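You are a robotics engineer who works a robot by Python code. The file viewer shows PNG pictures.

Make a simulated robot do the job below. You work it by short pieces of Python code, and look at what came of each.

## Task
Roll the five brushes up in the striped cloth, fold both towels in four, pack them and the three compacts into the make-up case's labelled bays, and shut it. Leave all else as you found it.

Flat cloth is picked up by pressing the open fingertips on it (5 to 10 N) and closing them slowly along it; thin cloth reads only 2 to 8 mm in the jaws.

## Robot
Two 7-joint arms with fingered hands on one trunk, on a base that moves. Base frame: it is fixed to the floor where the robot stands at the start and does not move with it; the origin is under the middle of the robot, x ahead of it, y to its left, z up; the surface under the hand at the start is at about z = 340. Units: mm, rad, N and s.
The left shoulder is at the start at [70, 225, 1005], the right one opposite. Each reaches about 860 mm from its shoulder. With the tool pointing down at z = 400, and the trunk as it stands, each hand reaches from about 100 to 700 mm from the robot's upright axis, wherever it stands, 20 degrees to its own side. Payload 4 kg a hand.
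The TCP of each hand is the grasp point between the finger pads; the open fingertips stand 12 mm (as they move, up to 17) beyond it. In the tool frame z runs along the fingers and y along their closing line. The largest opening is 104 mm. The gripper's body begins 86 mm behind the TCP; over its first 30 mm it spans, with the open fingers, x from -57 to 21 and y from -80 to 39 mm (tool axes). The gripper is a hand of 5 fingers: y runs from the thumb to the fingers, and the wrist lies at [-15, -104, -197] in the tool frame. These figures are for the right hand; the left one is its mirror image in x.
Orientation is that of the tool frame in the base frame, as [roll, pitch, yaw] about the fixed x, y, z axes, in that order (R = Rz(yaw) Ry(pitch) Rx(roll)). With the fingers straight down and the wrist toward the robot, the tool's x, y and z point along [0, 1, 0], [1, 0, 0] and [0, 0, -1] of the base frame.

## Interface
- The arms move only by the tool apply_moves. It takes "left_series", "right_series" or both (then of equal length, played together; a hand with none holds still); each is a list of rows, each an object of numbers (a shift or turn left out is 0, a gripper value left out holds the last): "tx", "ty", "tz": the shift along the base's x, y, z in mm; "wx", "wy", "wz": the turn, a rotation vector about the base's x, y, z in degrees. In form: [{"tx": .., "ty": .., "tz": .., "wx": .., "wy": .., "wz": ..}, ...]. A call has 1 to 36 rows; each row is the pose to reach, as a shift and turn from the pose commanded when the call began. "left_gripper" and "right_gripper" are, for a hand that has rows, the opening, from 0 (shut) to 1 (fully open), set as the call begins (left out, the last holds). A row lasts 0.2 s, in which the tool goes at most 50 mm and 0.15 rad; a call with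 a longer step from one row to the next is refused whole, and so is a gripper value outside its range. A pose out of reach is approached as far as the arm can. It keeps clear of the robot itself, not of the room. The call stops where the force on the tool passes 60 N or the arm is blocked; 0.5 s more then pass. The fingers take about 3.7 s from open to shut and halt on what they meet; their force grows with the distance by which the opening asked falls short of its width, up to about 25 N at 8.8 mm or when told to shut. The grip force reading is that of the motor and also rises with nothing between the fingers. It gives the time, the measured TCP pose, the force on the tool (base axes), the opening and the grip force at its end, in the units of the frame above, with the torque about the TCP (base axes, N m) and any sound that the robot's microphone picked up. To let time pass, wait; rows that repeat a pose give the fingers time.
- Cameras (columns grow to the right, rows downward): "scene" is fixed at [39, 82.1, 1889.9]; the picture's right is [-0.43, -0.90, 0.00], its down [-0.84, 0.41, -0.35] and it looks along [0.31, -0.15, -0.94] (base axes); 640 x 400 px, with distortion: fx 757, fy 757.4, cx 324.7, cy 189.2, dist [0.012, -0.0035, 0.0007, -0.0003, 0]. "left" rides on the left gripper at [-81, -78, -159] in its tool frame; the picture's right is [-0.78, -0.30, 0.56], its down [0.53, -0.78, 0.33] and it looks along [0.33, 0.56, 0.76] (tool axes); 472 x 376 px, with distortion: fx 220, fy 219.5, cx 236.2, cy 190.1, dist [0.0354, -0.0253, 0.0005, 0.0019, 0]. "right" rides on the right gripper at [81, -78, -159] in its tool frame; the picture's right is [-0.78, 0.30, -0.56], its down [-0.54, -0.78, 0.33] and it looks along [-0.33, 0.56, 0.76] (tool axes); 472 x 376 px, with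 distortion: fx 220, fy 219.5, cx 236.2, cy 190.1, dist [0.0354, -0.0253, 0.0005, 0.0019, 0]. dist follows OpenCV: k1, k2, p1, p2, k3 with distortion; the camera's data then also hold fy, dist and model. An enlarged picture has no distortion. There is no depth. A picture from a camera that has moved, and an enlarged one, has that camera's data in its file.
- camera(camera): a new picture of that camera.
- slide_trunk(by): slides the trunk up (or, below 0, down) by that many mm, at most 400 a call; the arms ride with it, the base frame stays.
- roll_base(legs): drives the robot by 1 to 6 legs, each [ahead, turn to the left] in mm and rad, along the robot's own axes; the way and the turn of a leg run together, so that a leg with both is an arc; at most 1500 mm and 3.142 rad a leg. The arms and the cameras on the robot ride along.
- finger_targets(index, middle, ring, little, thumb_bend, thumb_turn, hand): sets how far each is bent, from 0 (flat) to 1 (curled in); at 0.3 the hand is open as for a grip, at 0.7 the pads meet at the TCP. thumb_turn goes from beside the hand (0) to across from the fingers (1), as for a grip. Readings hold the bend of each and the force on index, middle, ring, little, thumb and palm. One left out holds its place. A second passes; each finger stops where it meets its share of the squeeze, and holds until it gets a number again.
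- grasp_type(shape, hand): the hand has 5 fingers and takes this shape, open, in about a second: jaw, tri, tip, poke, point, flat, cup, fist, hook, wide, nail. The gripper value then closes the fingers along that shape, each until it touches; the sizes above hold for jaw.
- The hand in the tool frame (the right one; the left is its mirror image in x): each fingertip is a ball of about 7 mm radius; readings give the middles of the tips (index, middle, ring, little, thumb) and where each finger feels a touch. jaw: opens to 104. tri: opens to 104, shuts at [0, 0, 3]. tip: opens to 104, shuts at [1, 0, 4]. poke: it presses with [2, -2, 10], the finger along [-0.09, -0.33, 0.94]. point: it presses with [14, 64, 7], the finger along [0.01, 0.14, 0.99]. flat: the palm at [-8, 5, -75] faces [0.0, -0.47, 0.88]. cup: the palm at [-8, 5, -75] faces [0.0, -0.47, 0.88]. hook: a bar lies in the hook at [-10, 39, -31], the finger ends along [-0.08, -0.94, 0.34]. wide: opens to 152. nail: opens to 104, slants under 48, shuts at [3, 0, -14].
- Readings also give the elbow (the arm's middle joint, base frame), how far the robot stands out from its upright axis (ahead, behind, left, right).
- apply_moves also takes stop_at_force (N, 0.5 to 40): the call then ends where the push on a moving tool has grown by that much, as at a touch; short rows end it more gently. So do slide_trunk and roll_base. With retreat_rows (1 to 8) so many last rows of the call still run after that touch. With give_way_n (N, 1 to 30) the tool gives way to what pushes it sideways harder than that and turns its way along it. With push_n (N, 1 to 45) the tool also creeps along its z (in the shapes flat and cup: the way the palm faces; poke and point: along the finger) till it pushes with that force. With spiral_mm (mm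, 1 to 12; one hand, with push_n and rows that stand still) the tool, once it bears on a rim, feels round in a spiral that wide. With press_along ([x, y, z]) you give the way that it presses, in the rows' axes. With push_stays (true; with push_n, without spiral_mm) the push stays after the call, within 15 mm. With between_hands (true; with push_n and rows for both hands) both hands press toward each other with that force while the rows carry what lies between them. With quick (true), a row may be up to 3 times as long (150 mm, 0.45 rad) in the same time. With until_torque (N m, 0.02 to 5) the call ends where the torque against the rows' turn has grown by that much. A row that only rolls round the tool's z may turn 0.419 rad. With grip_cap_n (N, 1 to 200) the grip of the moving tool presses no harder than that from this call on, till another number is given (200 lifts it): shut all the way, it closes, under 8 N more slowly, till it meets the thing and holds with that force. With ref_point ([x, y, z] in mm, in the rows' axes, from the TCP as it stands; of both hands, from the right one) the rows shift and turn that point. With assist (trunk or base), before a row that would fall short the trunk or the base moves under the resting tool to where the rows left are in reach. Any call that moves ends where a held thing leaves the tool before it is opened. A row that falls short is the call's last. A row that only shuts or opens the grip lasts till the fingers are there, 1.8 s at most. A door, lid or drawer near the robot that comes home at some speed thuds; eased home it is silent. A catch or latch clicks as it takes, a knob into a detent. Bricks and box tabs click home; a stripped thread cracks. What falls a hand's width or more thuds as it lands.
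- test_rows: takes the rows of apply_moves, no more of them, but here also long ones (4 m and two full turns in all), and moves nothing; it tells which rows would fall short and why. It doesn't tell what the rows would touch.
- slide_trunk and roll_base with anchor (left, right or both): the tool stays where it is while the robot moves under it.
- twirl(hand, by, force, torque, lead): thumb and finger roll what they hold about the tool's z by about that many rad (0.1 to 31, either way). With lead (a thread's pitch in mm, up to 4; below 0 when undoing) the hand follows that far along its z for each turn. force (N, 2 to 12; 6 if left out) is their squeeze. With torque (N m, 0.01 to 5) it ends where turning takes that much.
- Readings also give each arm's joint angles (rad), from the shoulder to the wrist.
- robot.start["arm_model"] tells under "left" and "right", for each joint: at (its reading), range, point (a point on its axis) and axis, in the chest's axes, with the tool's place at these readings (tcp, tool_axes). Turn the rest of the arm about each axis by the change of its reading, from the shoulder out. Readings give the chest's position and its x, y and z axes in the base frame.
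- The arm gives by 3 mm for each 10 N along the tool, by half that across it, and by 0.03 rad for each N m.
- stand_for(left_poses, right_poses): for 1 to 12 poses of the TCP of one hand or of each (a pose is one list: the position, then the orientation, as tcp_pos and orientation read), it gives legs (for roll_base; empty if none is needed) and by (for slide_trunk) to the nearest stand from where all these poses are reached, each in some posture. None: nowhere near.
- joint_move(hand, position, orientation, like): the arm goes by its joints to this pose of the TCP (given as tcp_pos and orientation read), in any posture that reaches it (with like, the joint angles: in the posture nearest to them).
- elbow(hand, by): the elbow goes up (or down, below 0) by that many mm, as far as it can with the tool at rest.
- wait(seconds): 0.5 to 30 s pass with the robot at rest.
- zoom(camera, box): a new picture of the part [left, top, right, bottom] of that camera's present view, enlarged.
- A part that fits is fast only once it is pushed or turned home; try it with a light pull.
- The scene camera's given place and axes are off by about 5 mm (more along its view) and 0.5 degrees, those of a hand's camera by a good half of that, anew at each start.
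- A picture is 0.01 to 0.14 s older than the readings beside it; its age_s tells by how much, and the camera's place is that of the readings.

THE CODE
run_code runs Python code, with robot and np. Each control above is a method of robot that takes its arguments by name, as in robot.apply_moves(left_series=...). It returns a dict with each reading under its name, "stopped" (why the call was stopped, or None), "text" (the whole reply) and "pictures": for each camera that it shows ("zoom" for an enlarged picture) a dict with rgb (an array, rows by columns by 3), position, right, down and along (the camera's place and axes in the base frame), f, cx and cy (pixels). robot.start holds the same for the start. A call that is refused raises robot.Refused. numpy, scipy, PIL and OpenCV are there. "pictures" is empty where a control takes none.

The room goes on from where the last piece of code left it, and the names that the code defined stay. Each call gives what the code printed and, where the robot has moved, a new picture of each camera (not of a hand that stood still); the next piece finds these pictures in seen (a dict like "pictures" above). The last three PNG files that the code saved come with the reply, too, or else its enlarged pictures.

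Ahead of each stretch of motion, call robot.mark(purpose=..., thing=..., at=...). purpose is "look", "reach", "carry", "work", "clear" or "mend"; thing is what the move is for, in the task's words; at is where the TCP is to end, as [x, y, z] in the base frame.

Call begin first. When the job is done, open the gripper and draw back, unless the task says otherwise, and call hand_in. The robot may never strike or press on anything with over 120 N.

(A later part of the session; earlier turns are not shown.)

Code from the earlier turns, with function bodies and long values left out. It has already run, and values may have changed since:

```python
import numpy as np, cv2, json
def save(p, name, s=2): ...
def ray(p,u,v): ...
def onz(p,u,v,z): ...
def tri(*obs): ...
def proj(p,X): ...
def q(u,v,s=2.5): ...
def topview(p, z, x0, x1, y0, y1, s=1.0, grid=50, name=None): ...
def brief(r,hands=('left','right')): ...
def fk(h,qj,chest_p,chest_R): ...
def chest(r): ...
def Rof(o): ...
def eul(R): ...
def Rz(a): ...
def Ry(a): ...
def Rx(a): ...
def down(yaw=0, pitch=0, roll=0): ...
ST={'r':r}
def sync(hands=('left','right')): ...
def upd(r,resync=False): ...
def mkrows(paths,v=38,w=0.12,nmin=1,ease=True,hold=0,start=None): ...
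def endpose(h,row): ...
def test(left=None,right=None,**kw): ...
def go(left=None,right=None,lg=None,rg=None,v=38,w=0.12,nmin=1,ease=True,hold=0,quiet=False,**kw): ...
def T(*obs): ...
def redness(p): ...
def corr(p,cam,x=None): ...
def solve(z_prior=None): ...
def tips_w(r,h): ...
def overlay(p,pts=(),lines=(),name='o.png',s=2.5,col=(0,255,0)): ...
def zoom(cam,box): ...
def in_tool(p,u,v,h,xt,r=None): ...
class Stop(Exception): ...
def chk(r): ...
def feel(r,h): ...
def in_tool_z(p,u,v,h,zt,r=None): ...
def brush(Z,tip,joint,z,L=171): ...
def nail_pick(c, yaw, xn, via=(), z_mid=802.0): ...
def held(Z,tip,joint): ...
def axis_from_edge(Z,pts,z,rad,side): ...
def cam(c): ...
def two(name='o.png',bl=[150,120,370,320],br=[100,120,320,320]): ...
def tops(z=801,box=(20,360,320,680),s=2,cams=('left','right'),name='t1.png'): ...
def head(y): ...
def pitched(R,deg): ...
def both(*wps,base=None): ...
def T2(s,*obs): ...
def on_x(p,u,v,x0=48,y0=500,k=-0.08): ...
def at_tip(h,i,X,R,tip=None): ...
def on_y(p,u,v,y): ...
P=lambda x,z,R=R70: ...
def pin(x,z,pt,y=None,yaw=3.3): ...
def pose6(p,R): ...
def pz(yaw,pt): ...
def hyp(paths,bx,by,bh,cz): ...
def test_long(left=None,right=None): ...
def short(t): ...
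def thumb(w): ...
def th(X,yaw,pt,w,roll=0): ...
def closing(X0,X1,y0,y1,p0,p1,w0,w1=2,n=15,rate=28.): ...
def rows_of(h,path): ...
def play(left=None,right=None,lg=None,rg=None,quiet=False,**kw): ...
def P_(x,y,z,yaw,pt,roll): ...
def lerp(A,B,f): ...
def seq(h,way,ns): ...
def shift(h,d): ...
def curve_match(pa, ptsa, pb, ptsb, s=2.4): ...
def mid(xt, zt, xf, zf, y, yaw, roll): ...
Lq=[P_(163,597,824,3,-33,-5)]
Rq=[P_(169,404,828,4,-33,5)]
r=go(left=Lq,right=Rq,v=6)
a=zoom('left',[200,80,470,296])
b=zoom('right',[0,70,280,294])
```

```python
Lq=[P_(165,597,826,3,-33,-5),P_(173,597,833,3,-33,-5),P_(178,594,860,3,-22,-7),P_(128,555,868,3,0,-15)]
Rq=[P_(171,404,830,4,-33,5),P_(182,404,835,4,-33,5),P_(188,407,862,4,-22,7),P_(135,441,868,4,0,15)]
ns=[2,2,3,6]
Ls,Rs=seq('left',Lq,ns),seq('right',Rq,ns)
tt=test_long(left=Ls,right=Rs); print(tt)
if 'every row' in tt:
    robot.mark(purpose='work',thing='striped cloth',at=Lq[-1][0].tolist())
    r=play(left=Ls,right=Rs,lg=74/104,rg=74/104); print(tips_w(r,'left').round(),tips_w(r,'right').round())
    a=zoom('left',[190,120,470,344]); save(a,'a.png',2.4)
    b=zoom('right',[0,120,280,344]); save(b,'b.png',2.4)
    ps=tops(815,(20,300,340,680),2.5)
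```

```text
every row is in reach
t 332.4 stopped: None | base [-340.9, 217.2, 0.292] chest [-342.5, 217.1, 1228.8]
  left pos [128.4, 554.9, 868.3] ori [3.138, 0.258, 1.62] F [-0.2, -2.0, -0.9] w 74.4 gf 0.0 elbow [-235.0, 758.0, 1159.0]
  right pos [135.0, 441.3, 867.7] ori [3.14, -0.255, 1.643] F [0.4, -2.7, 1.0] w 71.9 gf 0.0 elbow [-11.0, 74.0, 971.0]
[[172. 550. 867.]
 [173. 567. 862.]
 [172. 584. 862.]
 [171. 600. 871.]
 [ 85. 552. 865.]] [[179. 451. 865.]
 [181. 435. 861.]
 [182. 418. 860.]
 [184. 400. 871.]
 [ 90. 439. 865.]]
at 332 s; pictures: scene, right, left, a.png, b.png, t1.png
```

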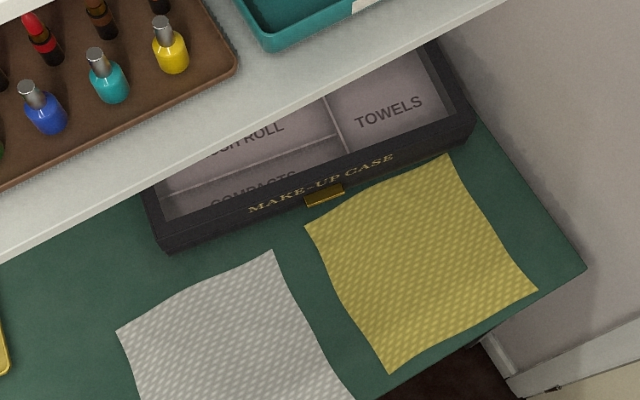

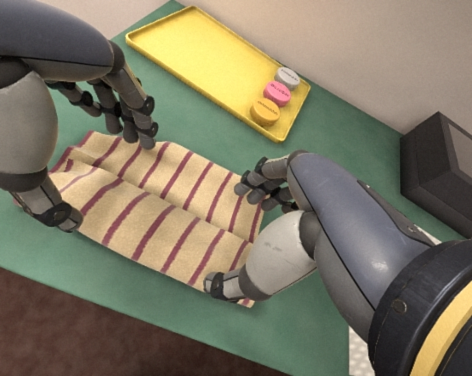

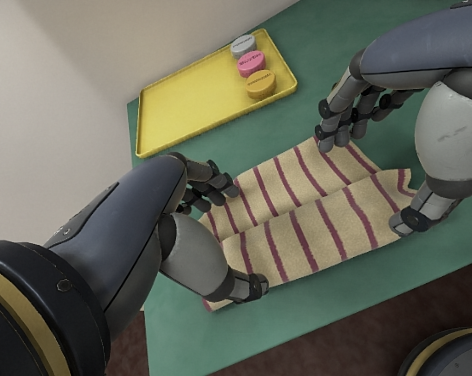

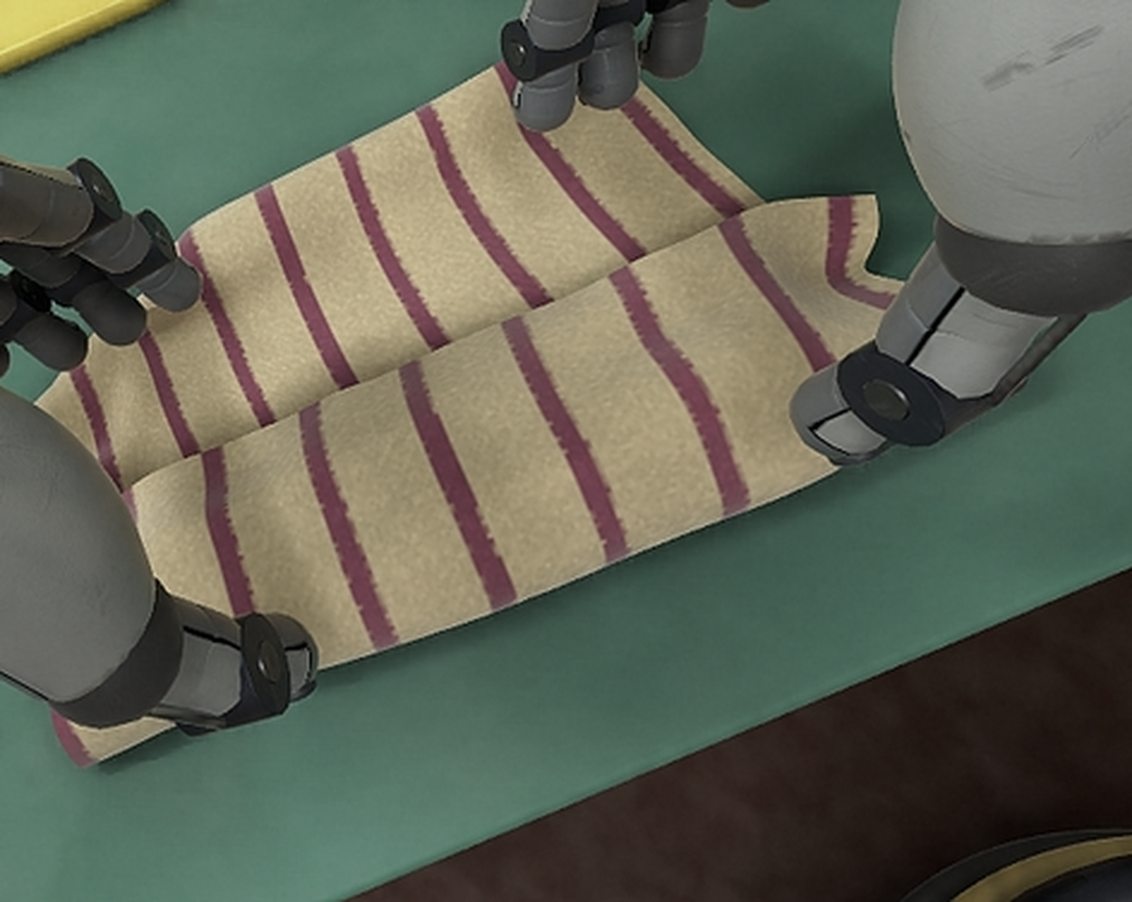

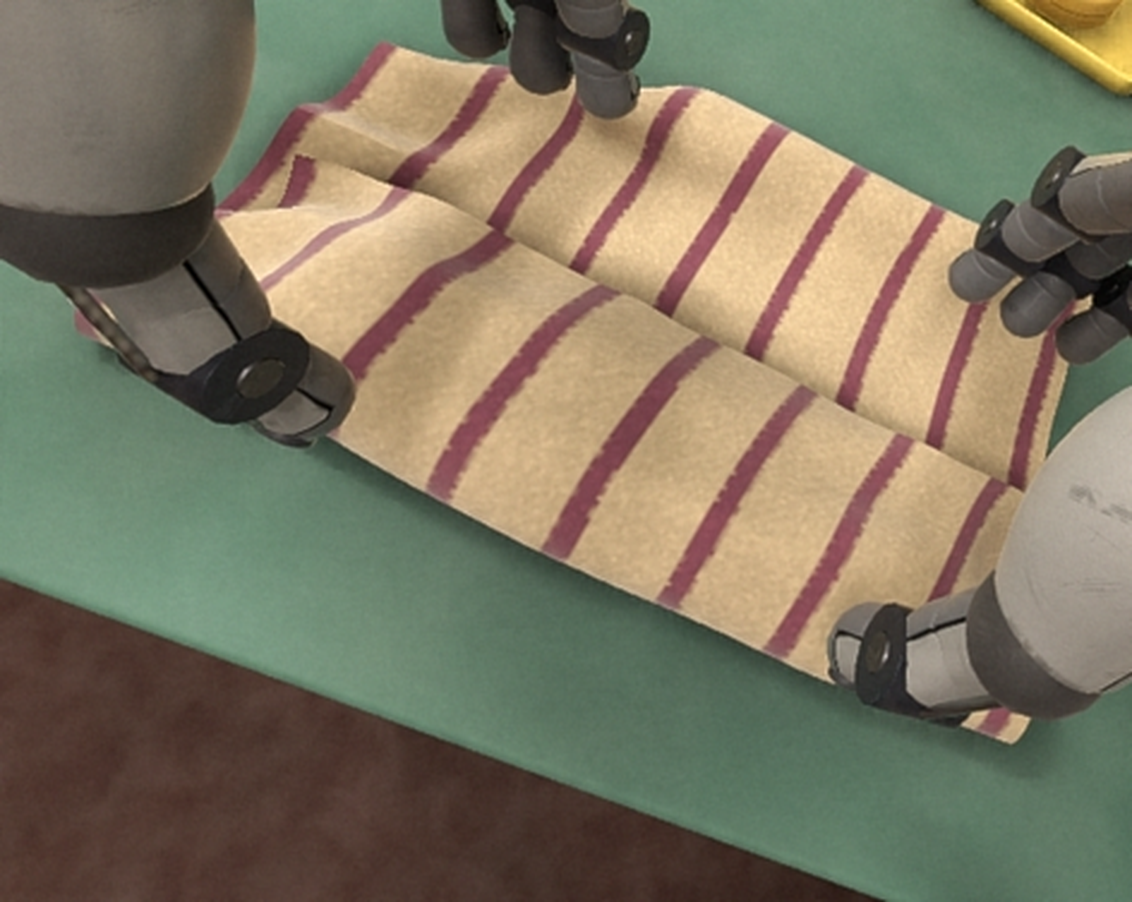

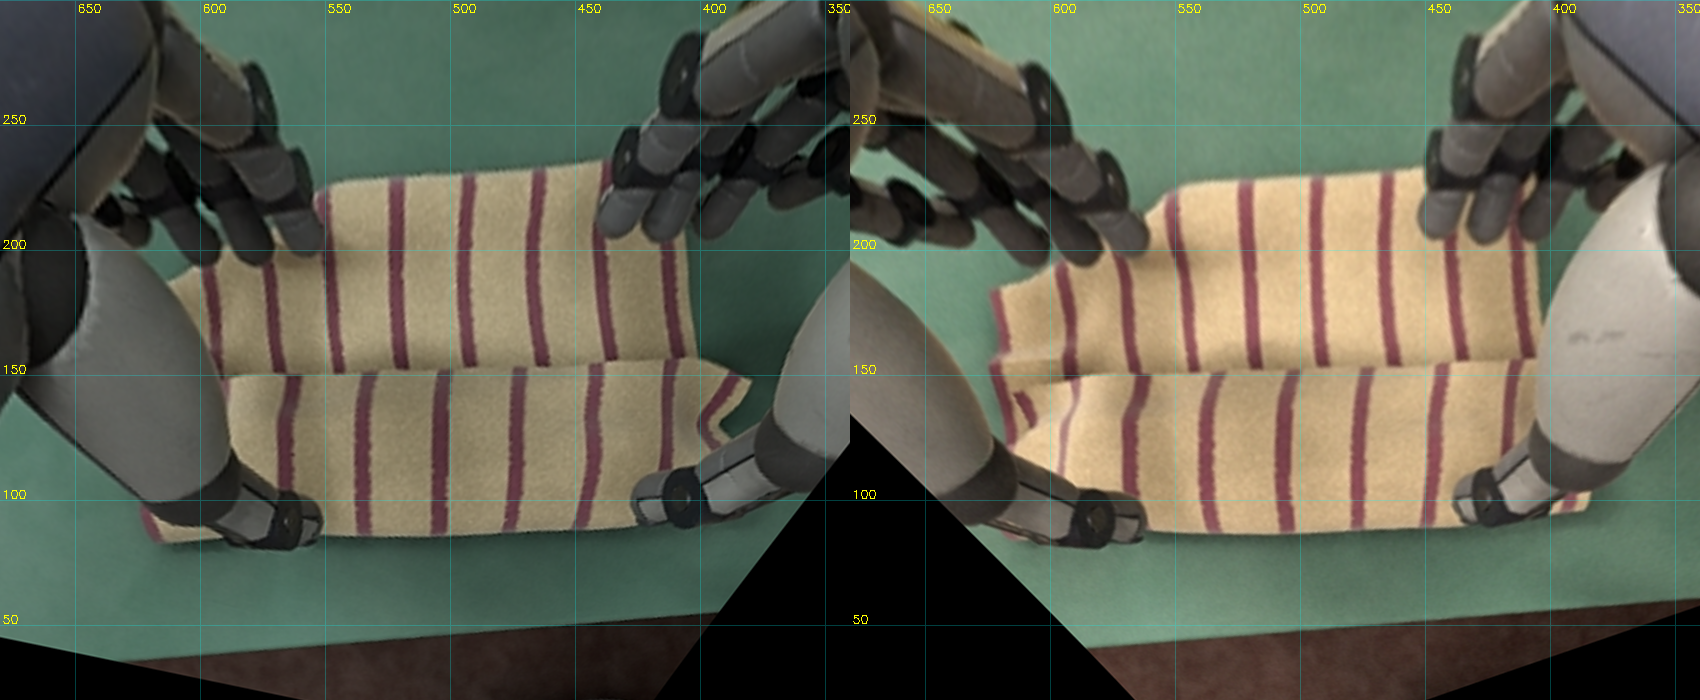

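```python
import inspect
L=cam('left');R_=cam('right')
save(np.hstack([L['rgb'],R_['rgb']]),'a.png',2)
a=zoom('left',[110,110,390,330]);b=zoom('right',[80,110,360,330])
print(a['rgb'].shape,b['rgb'].shape)
save(a,'l.png',2.4);save(b,'r.png',2.4)
brief(ST['r'])
```

```text
(376, 472, 3) (376, 472, 3)
t 332.4 stopped: None | base [-340.9, 217.2, 0.292] chest [-342.5, 217.1, 1228.8]
  left pos [128.4, 554.9, 868.3] ori [3.138, 0.258, 1.62] F [-0.2, -2.0, -0.9] w 74.4 gf 0.0 elbow [-235.0, 758.0, 1159.0]
  right pos [135.0, 441.3, 867.7] ori [3.14, -0.255, 1.643] F [0.4, -2.7, 1.0] w 71.9 gf 0.0 elbow [-11.0, 74.0, 971.0]
at 332 s; pictures: a.png, l.png, r.png
```

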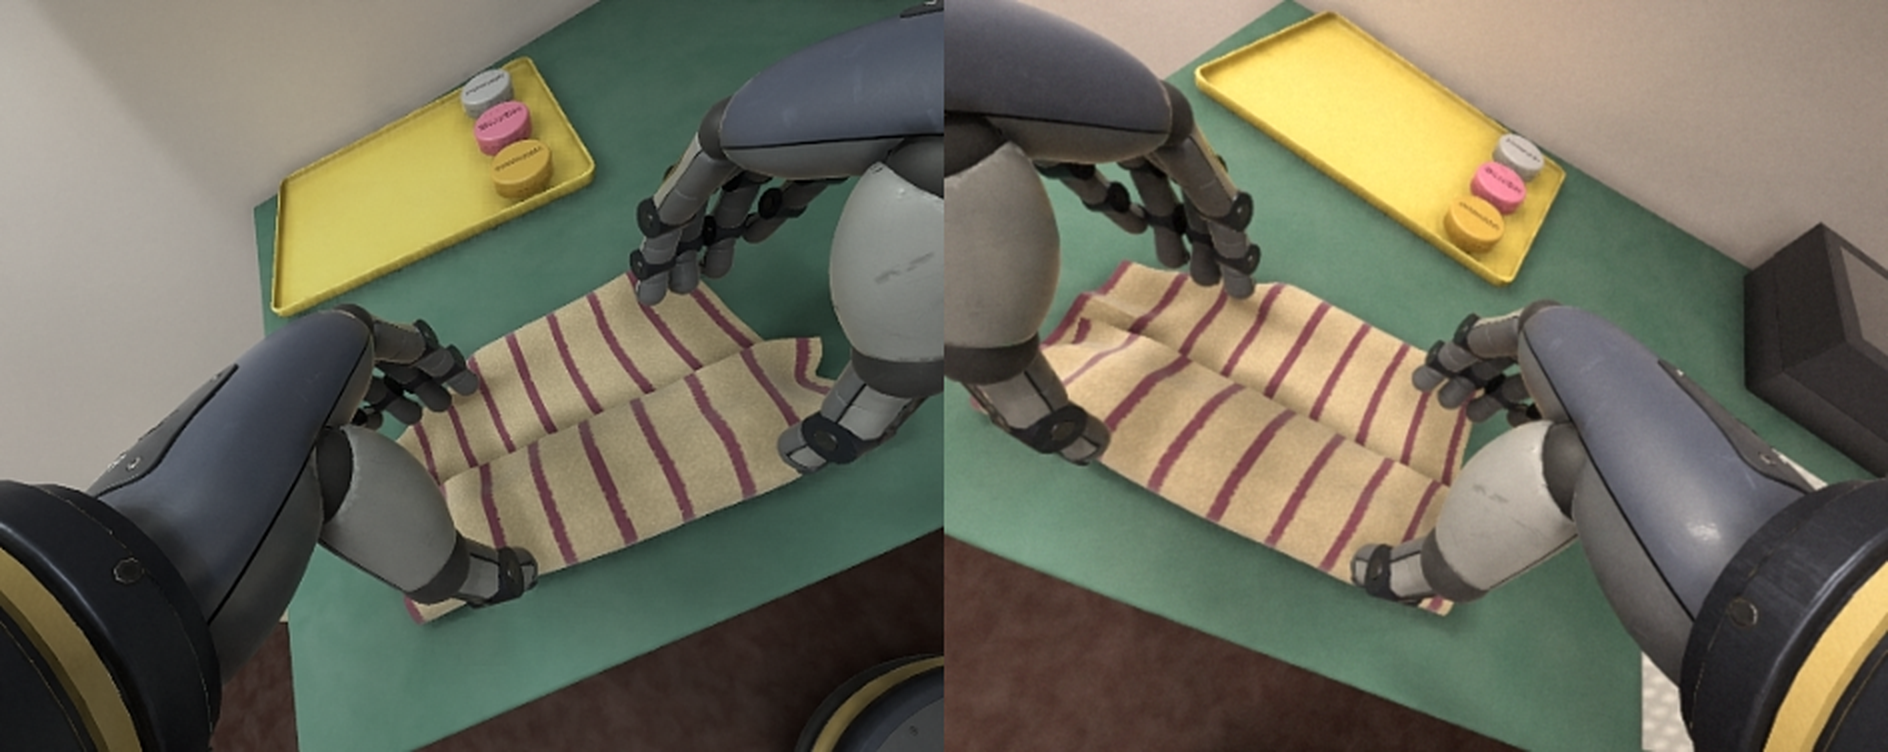

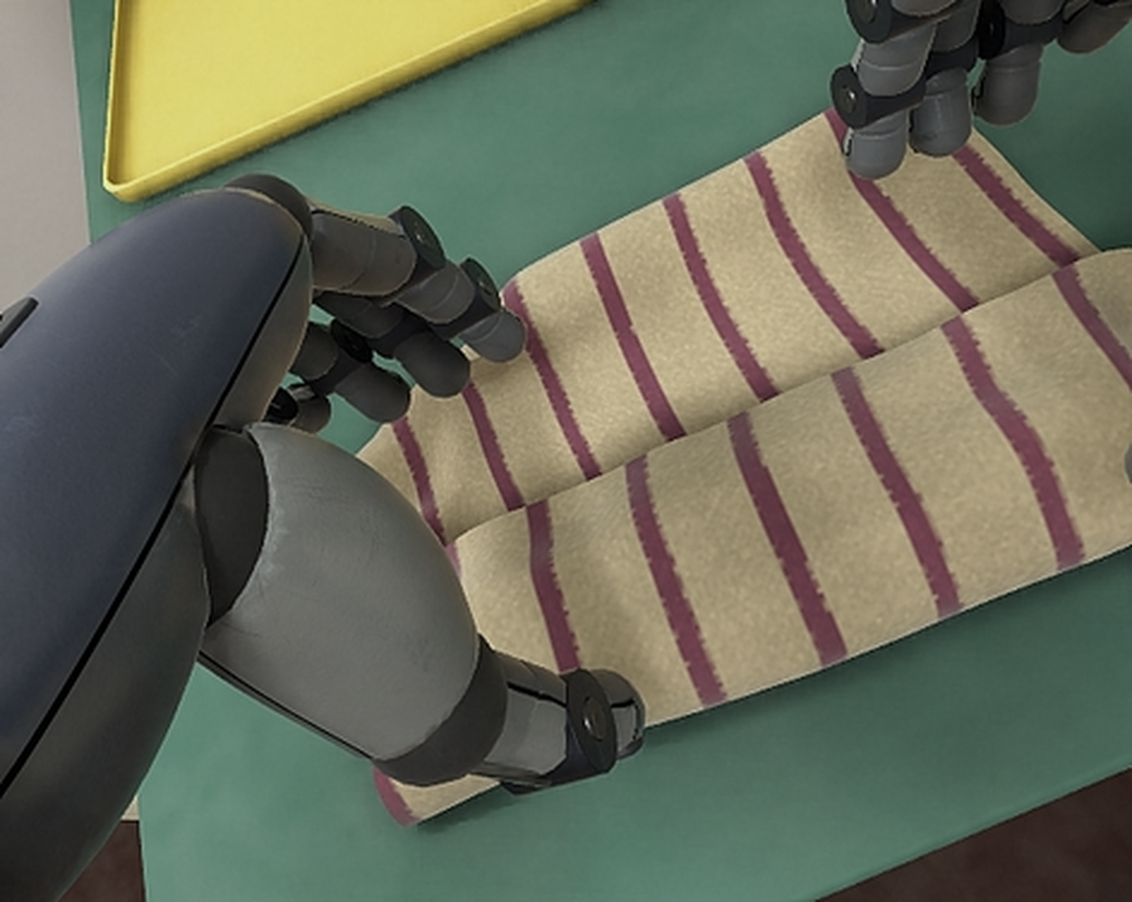

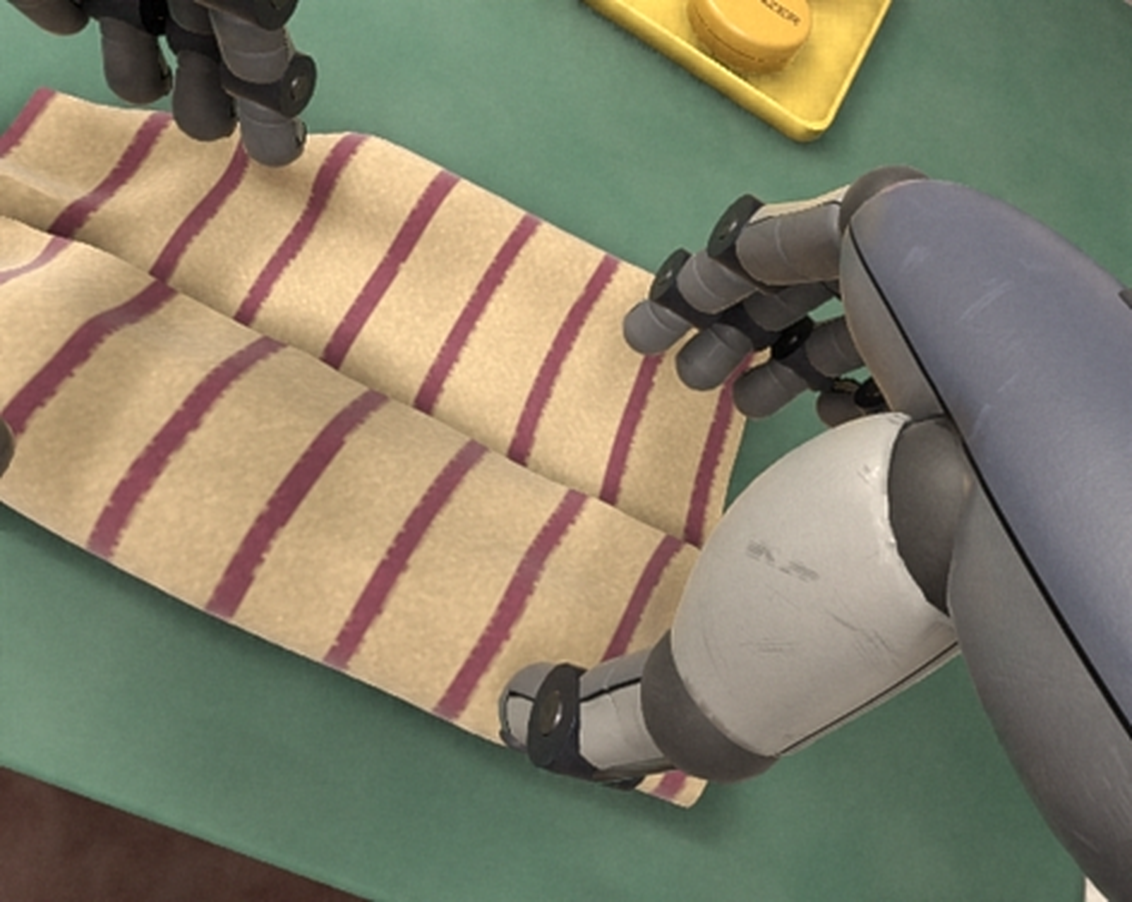

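```python
print('crest')
for pl,pr in [((538,505),(160,285)),((638,460),(268,342)),((738,415),(375,395)),((845,372),(476,445)),((953,322),(578,492)),((1065,268),(675,538))]:
    X,e=T2(2.4,(a,*pl),(b,*pr));print(X.round(1),e)
print('far edge')
for pl,pr in [((513,287),(350,137)),((590,237),(448,175)),((672,197),(528,218)),((752,157),(608,260))]:
    X,e=T2(2.4,(a,*pl),(b,*pr));print(X.round(1),e)
print('near')
for pl,pr in [((712,703),(102,555)),((833,660),(222,612)),((948,612),(337,662)),((1070,562),(447,714))]:
    X,e=T2(2.4,(a,*pl),(b,*pr));print(X.round(1),e)
ps=tops(z=820,box=(40,280,360,660),s=3)
```

```text
crest
[144.4 559.2 826.2] [0.2, 0.2]
[144.5 529.8 828. ] [0.3, 0.3]
[147.4 501.7 824. ] [0.4, 0.4]
[146.6 473.3 827.4] [0.1, 0.1]
[148.4 444.7 827.4] [0.3, 0.3]
[148.3 417.6 831.9] [0.0, 0.0]
far edge
[209.  546.4 831.4] [0.5, 0.5]
[220.6 520.  823.4] [0.5, 0.5]
[218.1 492.8 828.1] [0.6, 0.6]
[223.4 466.  823. ] [0.8, 0.8]
near
[ 88.6 536.1 802.7] [0.4, 0.4]
[ 87.8 504.8 810.7] [0.7, 0.7]
[ 89.1 476.5 812.3] [0.8, 0.8]
[ 89.4 448.9 816.9] [0.4, 0.4]
at 332 s; pictures: t1.png
```

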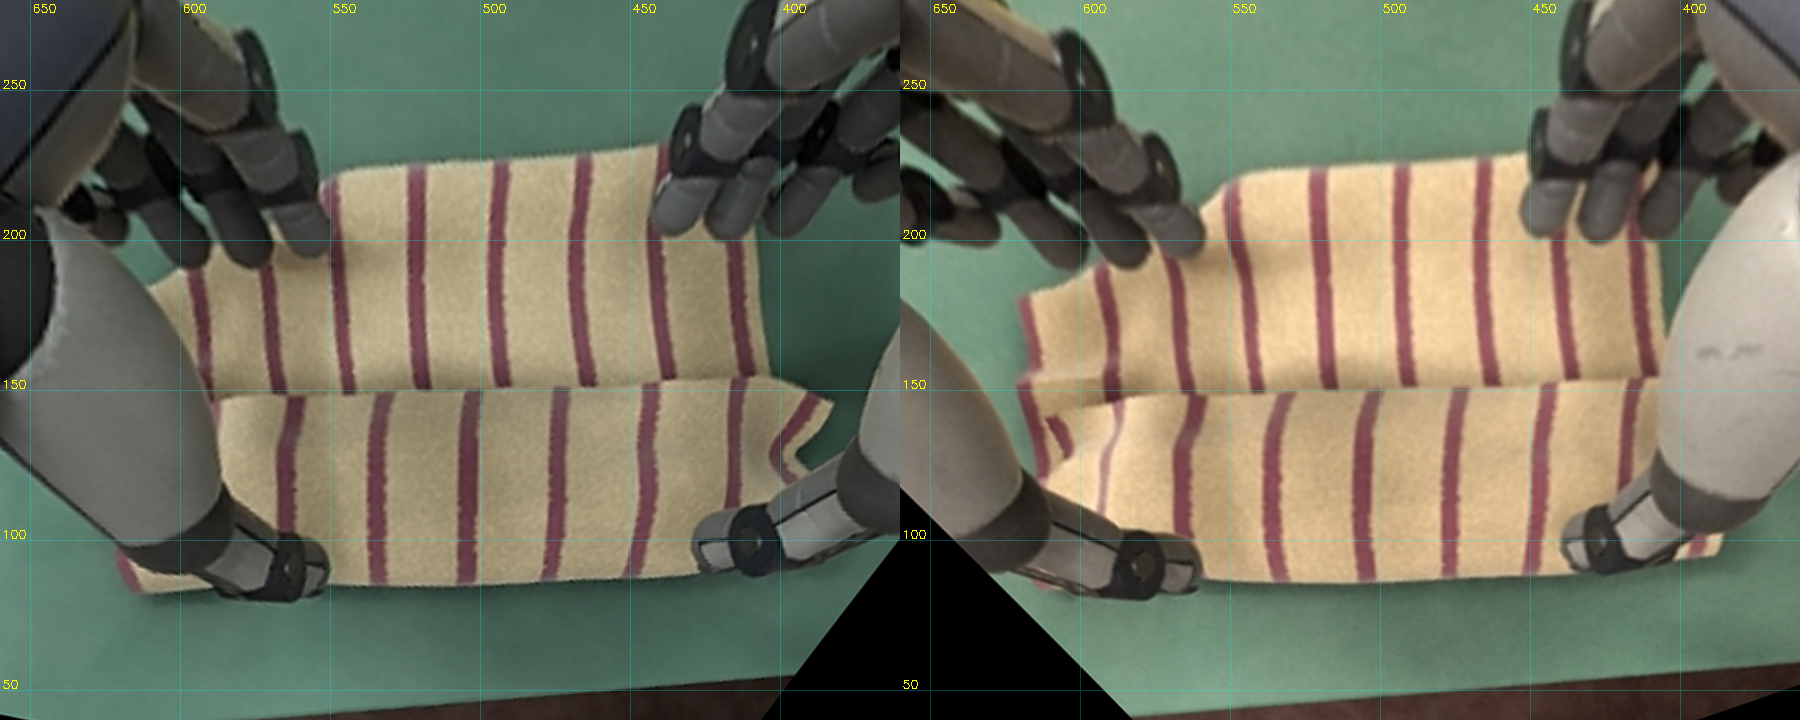

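```python
z1=zoom('right',[35,115,185,235]);save(z1,'z1.png',2.4)
z2=zoom('left',[300,120,430,224]);save(z2,'z2.png',2.4)
ps=tops(z=802,box=(40,280,360,660),s=3)
for c in (L,R_): print(np.round(c['position'],1))
```

```text
[  50.8  510.3 1046.1]
[  53.4  473.3 1040. ]
at 332 s; pictures: z1.png, z2.png, t1.png
```

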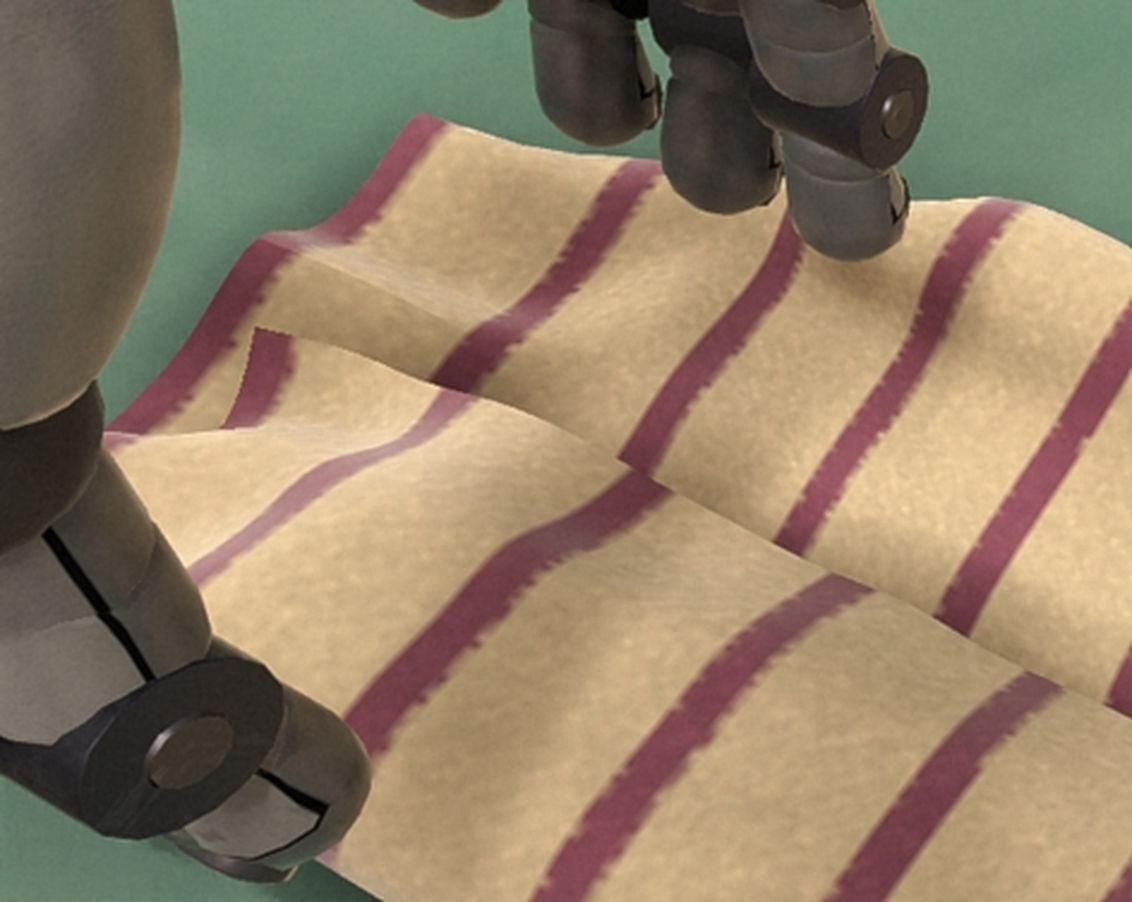

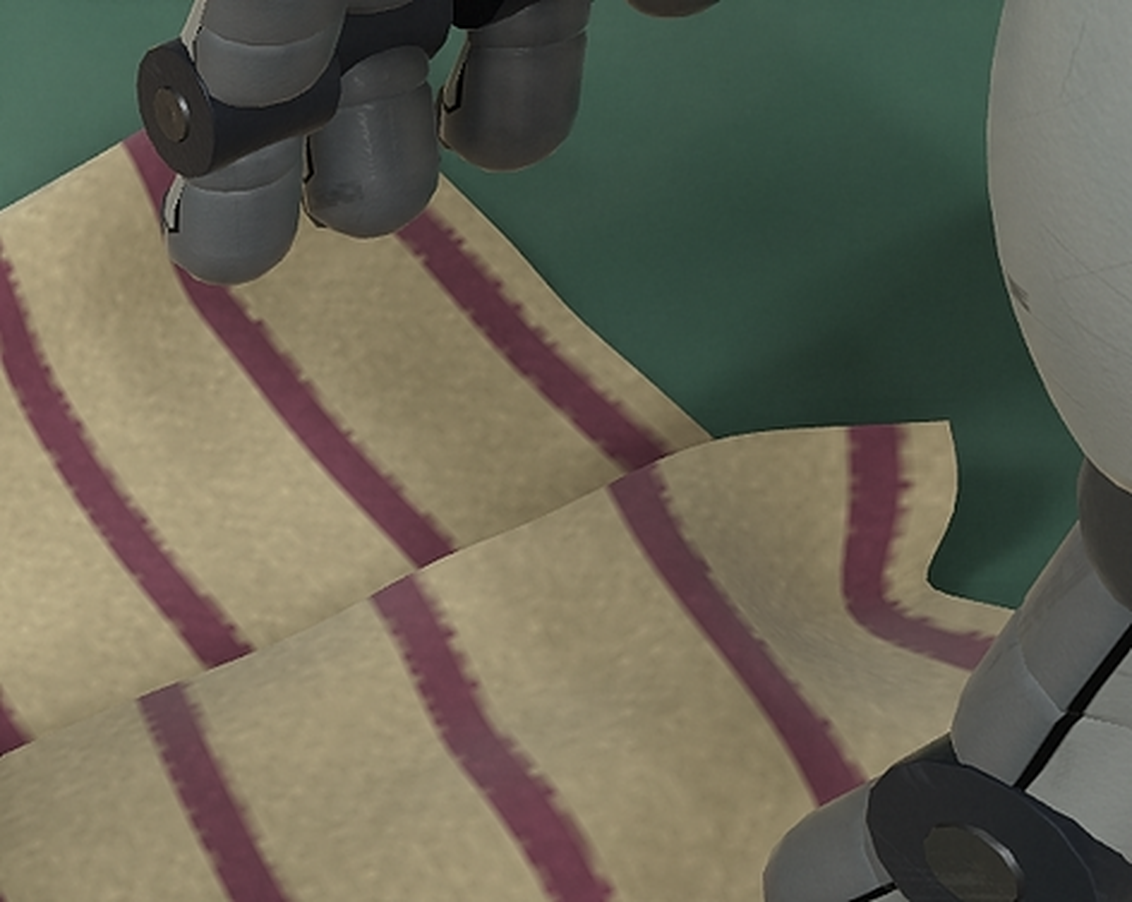

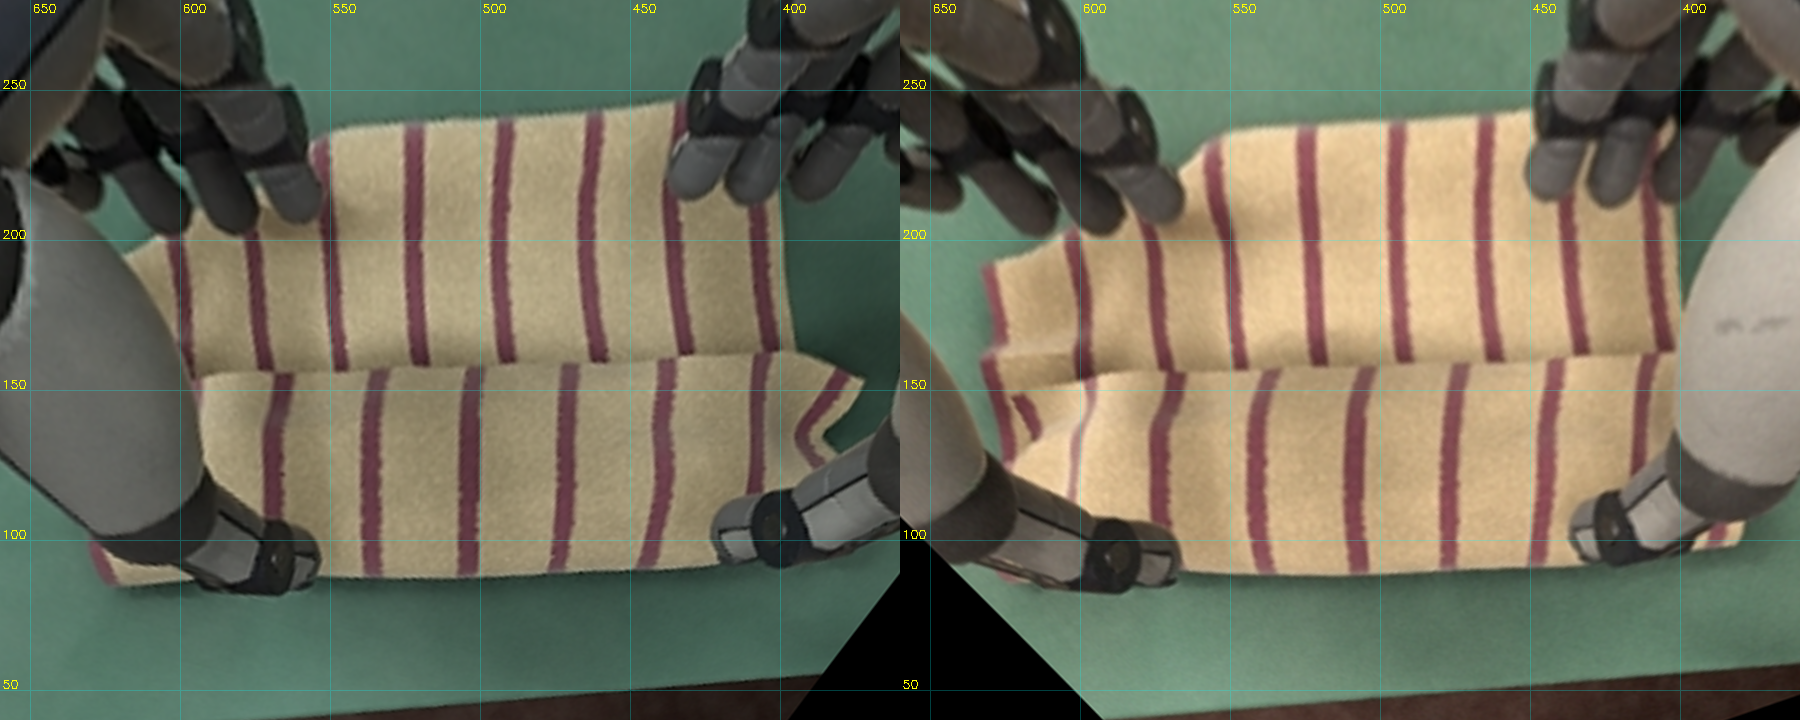

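```python
A0={'L':L,'R':R_,'a':a,'b':b,'z1':z1,'z2':z2}
for ly,lyaw,lr,ry,ryaw,rr in [(562,12,-5,435,4,25),(562,12,-3,420,4,25),(562,15,-2,410,10,25),(562,5,-2,420,10,20)]:
    print(ly,lyaw,lr,ry,ryaw,rr,test_long(left=[P_(205,ly,850,lyaw,0,lr),P_(205,ly,812,lyaw,0,lr)],right=[P_(215,ry,868,ryaw,0,rr)]*2))
```

```text
562 12 -5 435 4 25 every row is in reach
562 12 -3 420 4 25 every row is in reach
562 15 -2 410 10 25 every row is in reach
562 5 -2 420 10 20 every row is in reach
at 332 s; pictures: scene
```

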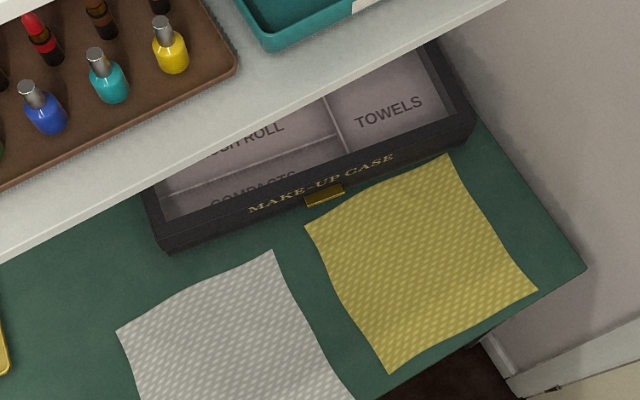

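```python
robot.mark(purpose='reach',thing='striped cloth',at=[203,562,845])
r=chk(go(left=[P_(170,560,864,8,0,-10),P_(203,562,845,12,0,-5)],right=[P_(180,434,872,4,0,22),P_(220,432,868,4,0,25)],lg=44/104,rg=50/104,nmin=6))
L1=cam('left');R1=cam('right')
save(np.hstack([L1['rgb'],R1['rgb']]),'a.png',2)
a=zoom('left',[130,150,330,310]);b=zoom('right',[50,150,250,310])
save(a,'l.png',2.4);save(b,'r.png',2.4)
print(L1['position'],R1['position']); print(tips_w(r,'left').round(1))
```

```text
t 334.1 stopped: None | base [-340.9, 217.2, 0.292] chest [-343.0, 216.9, 1228.6]
  left pos [203.1, 561.7, 845.2] ori [3.135, 0.084, 1.778] F [-0.8, -1.6, 0.7] w 44.0 gf 0.0 elbow [-164.0, 716.0, 1135.0]
  right pos [219.9, 432.3, 868.2] ori [3.138, -0.429, 1.648] F [-1.4, -0.4, 2.0] w 49.7 gf 0.0 elbow [6.0, 47.0, 982.0]
[ 138.9  476.  1012.9] [ 140.3  433.4 1044.5]
[[233.7 561.5 841.5]
 [229.3 578.8 840.4]
 [227.1 595.5 843.1]
 [225.  611.1 854.1]
 [175.  555.3 841.8]]
at 334 s; pictures: scene, right, left, a.png, l.png, r.png
```

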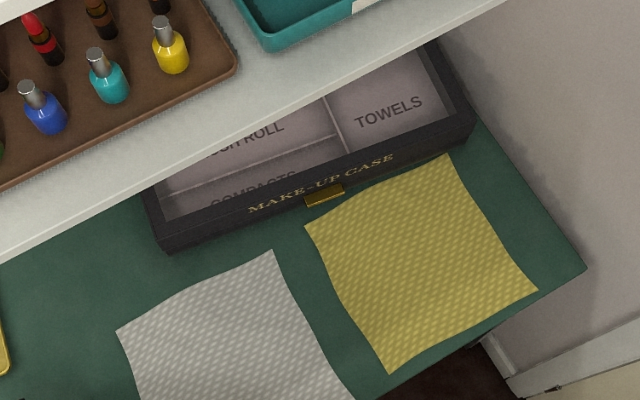

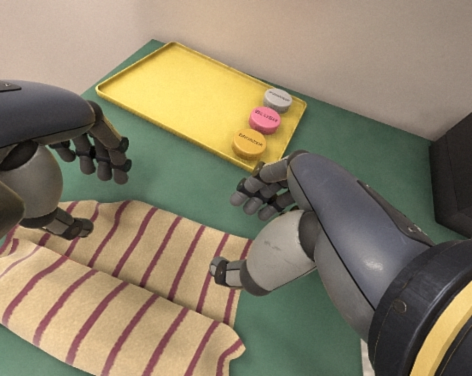

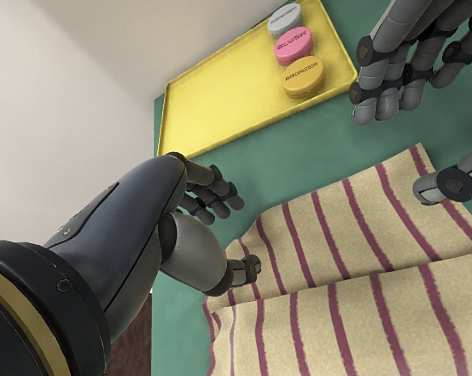

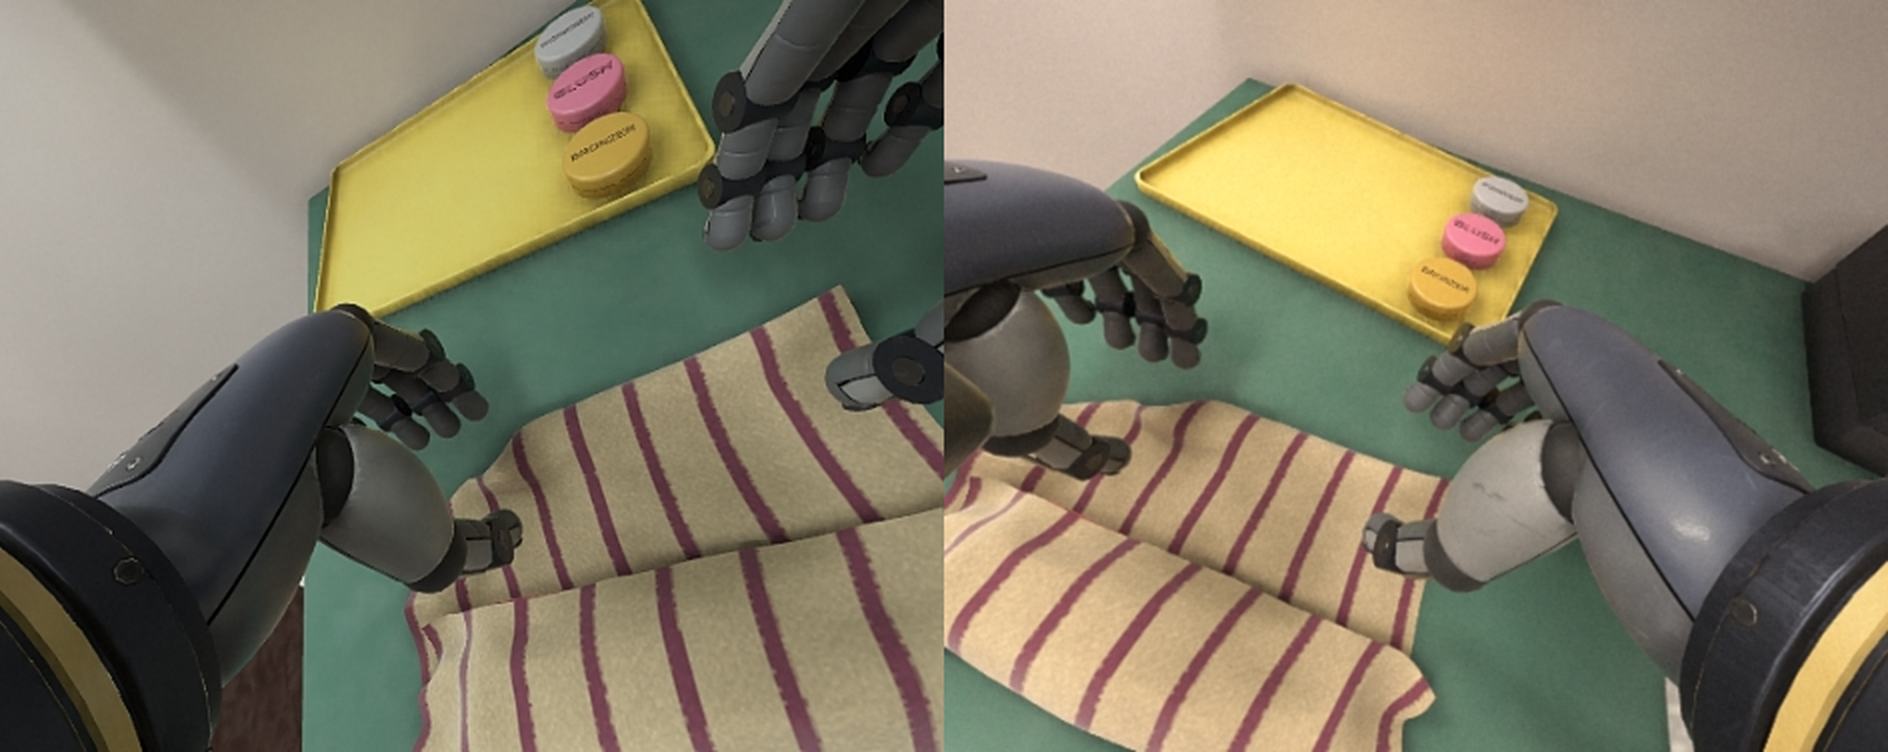

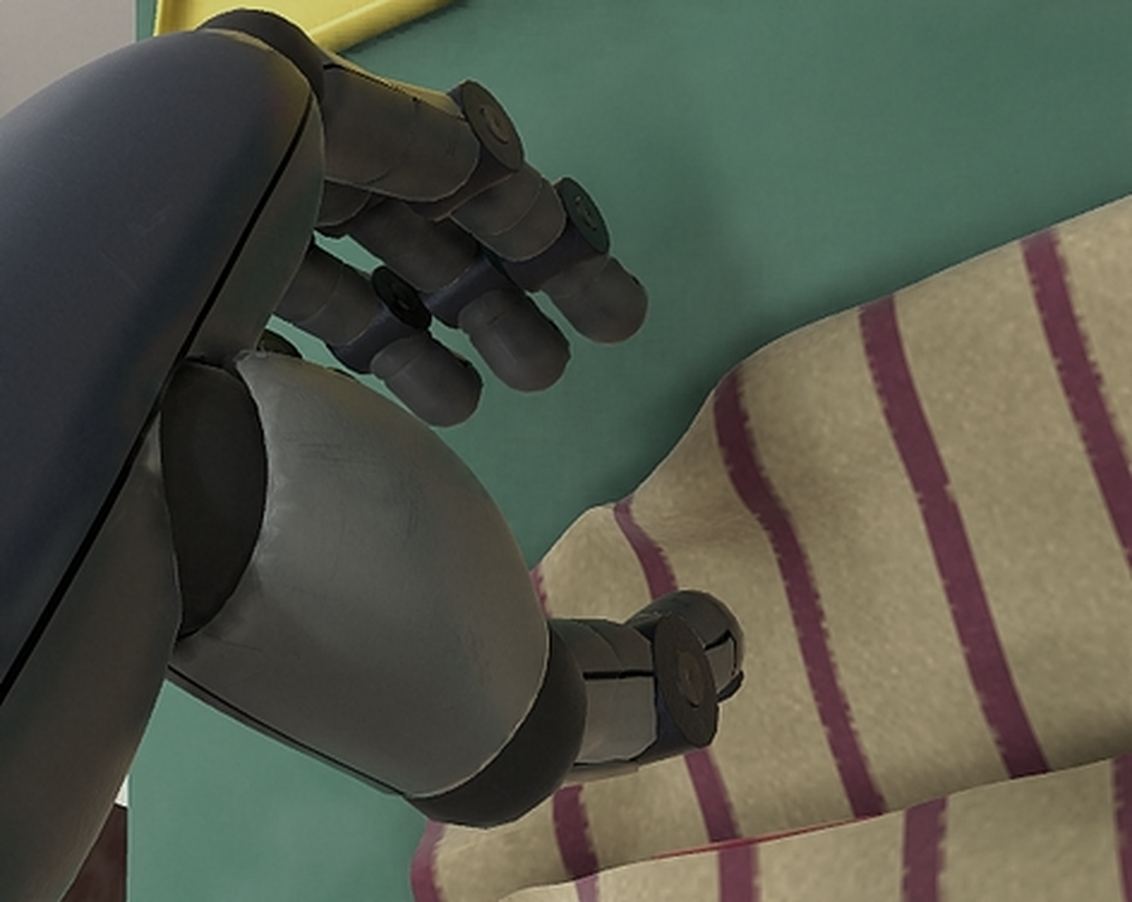

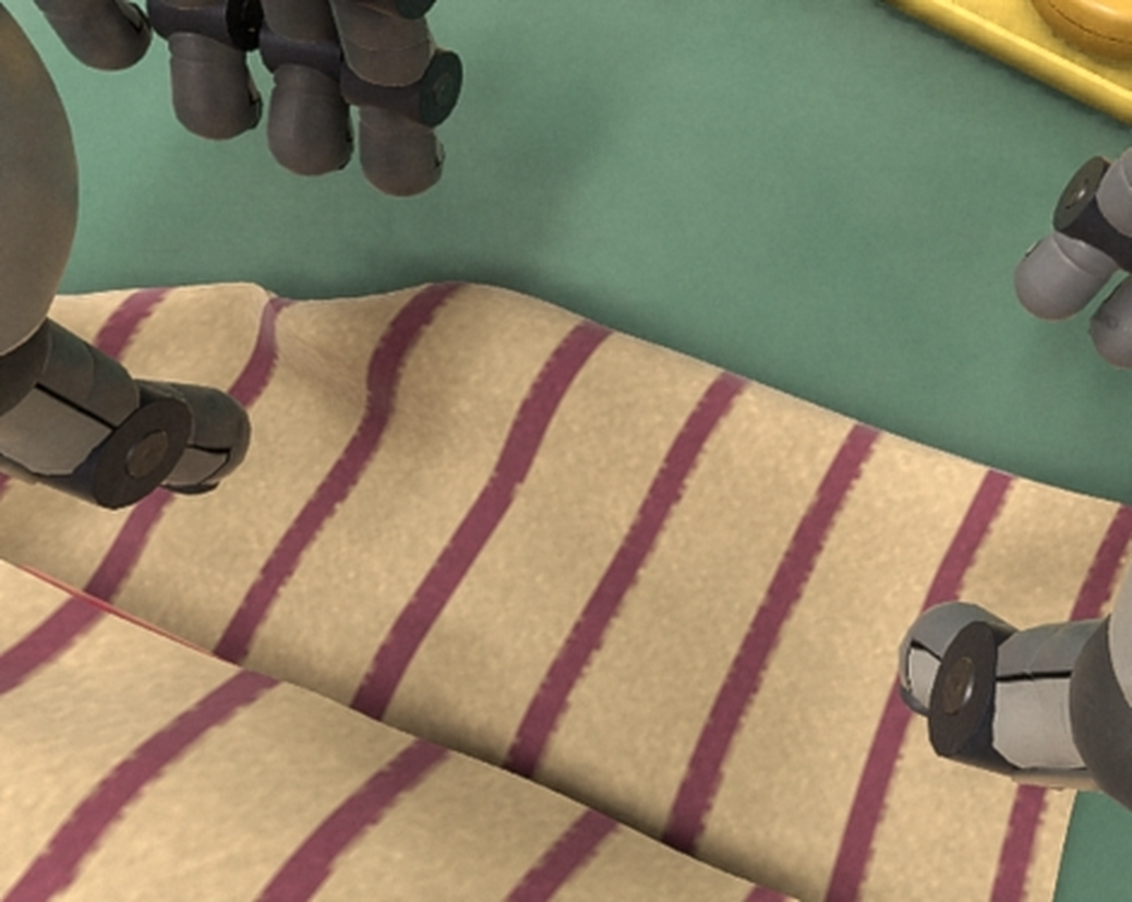

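```python
print('far')
for n,p0,p1 in [('s5',(350,137),(447,286)),('s4',(448,175),(592,326)),('s3',(528,218),(730,378)),('s2',(608,260),(866,428)),('s7',(160,115),(148,290))]:
    X,e=T2(2.4,(A0['b'],*p0),(b,*p1));print(n,X.round(1),e)
print('inner')
for n,p0,p1 in [('s6',(165,285),(88,606)),('s5',(268,342),(258,677)),('s4',(375,395),(428,745)),('s3',(476,445),(603,814))]:
    X,e=T2(2.4,(A0['b'],*p0),(b,*p1));print(n,X.round(1),e)
print(onz(b,*q(280,300,2.4),812), onz(b,*q(252,284,2.4),812))
print('red',onz(b,*q(80,595,2.4),808))
ps=tops(z=808,box=(60,280,360,660),s=3)
```

```text
far
s5 [227.8 555.3 804.9] [0.2, 0.2]
s4 [231.  523.3 809.4] [0.3, 0.3]
s3 [235.  495.  805.2] [0.1, 0.1]
s2 [238.4 465.6 802.8] [0.3, 0.3]
s7 [202.1 603.  802.9] [0.4, 0.4]
inner
s6 [149.9 562.6 815. ] [0.1, 0.1]
s5 [151.7 534.4 810.3] [0.2, 0.2]
s4 [153.4 503.8 809.5] [0.3, 0.3]
s3 [155.8 473.4 806.8] [0.1, 0.1]
[208.7 575.8 812. ] [209.2 582.3 812. ]
red [151.1 568.8 808. ]
at 334 s; pictures: t1.png
```

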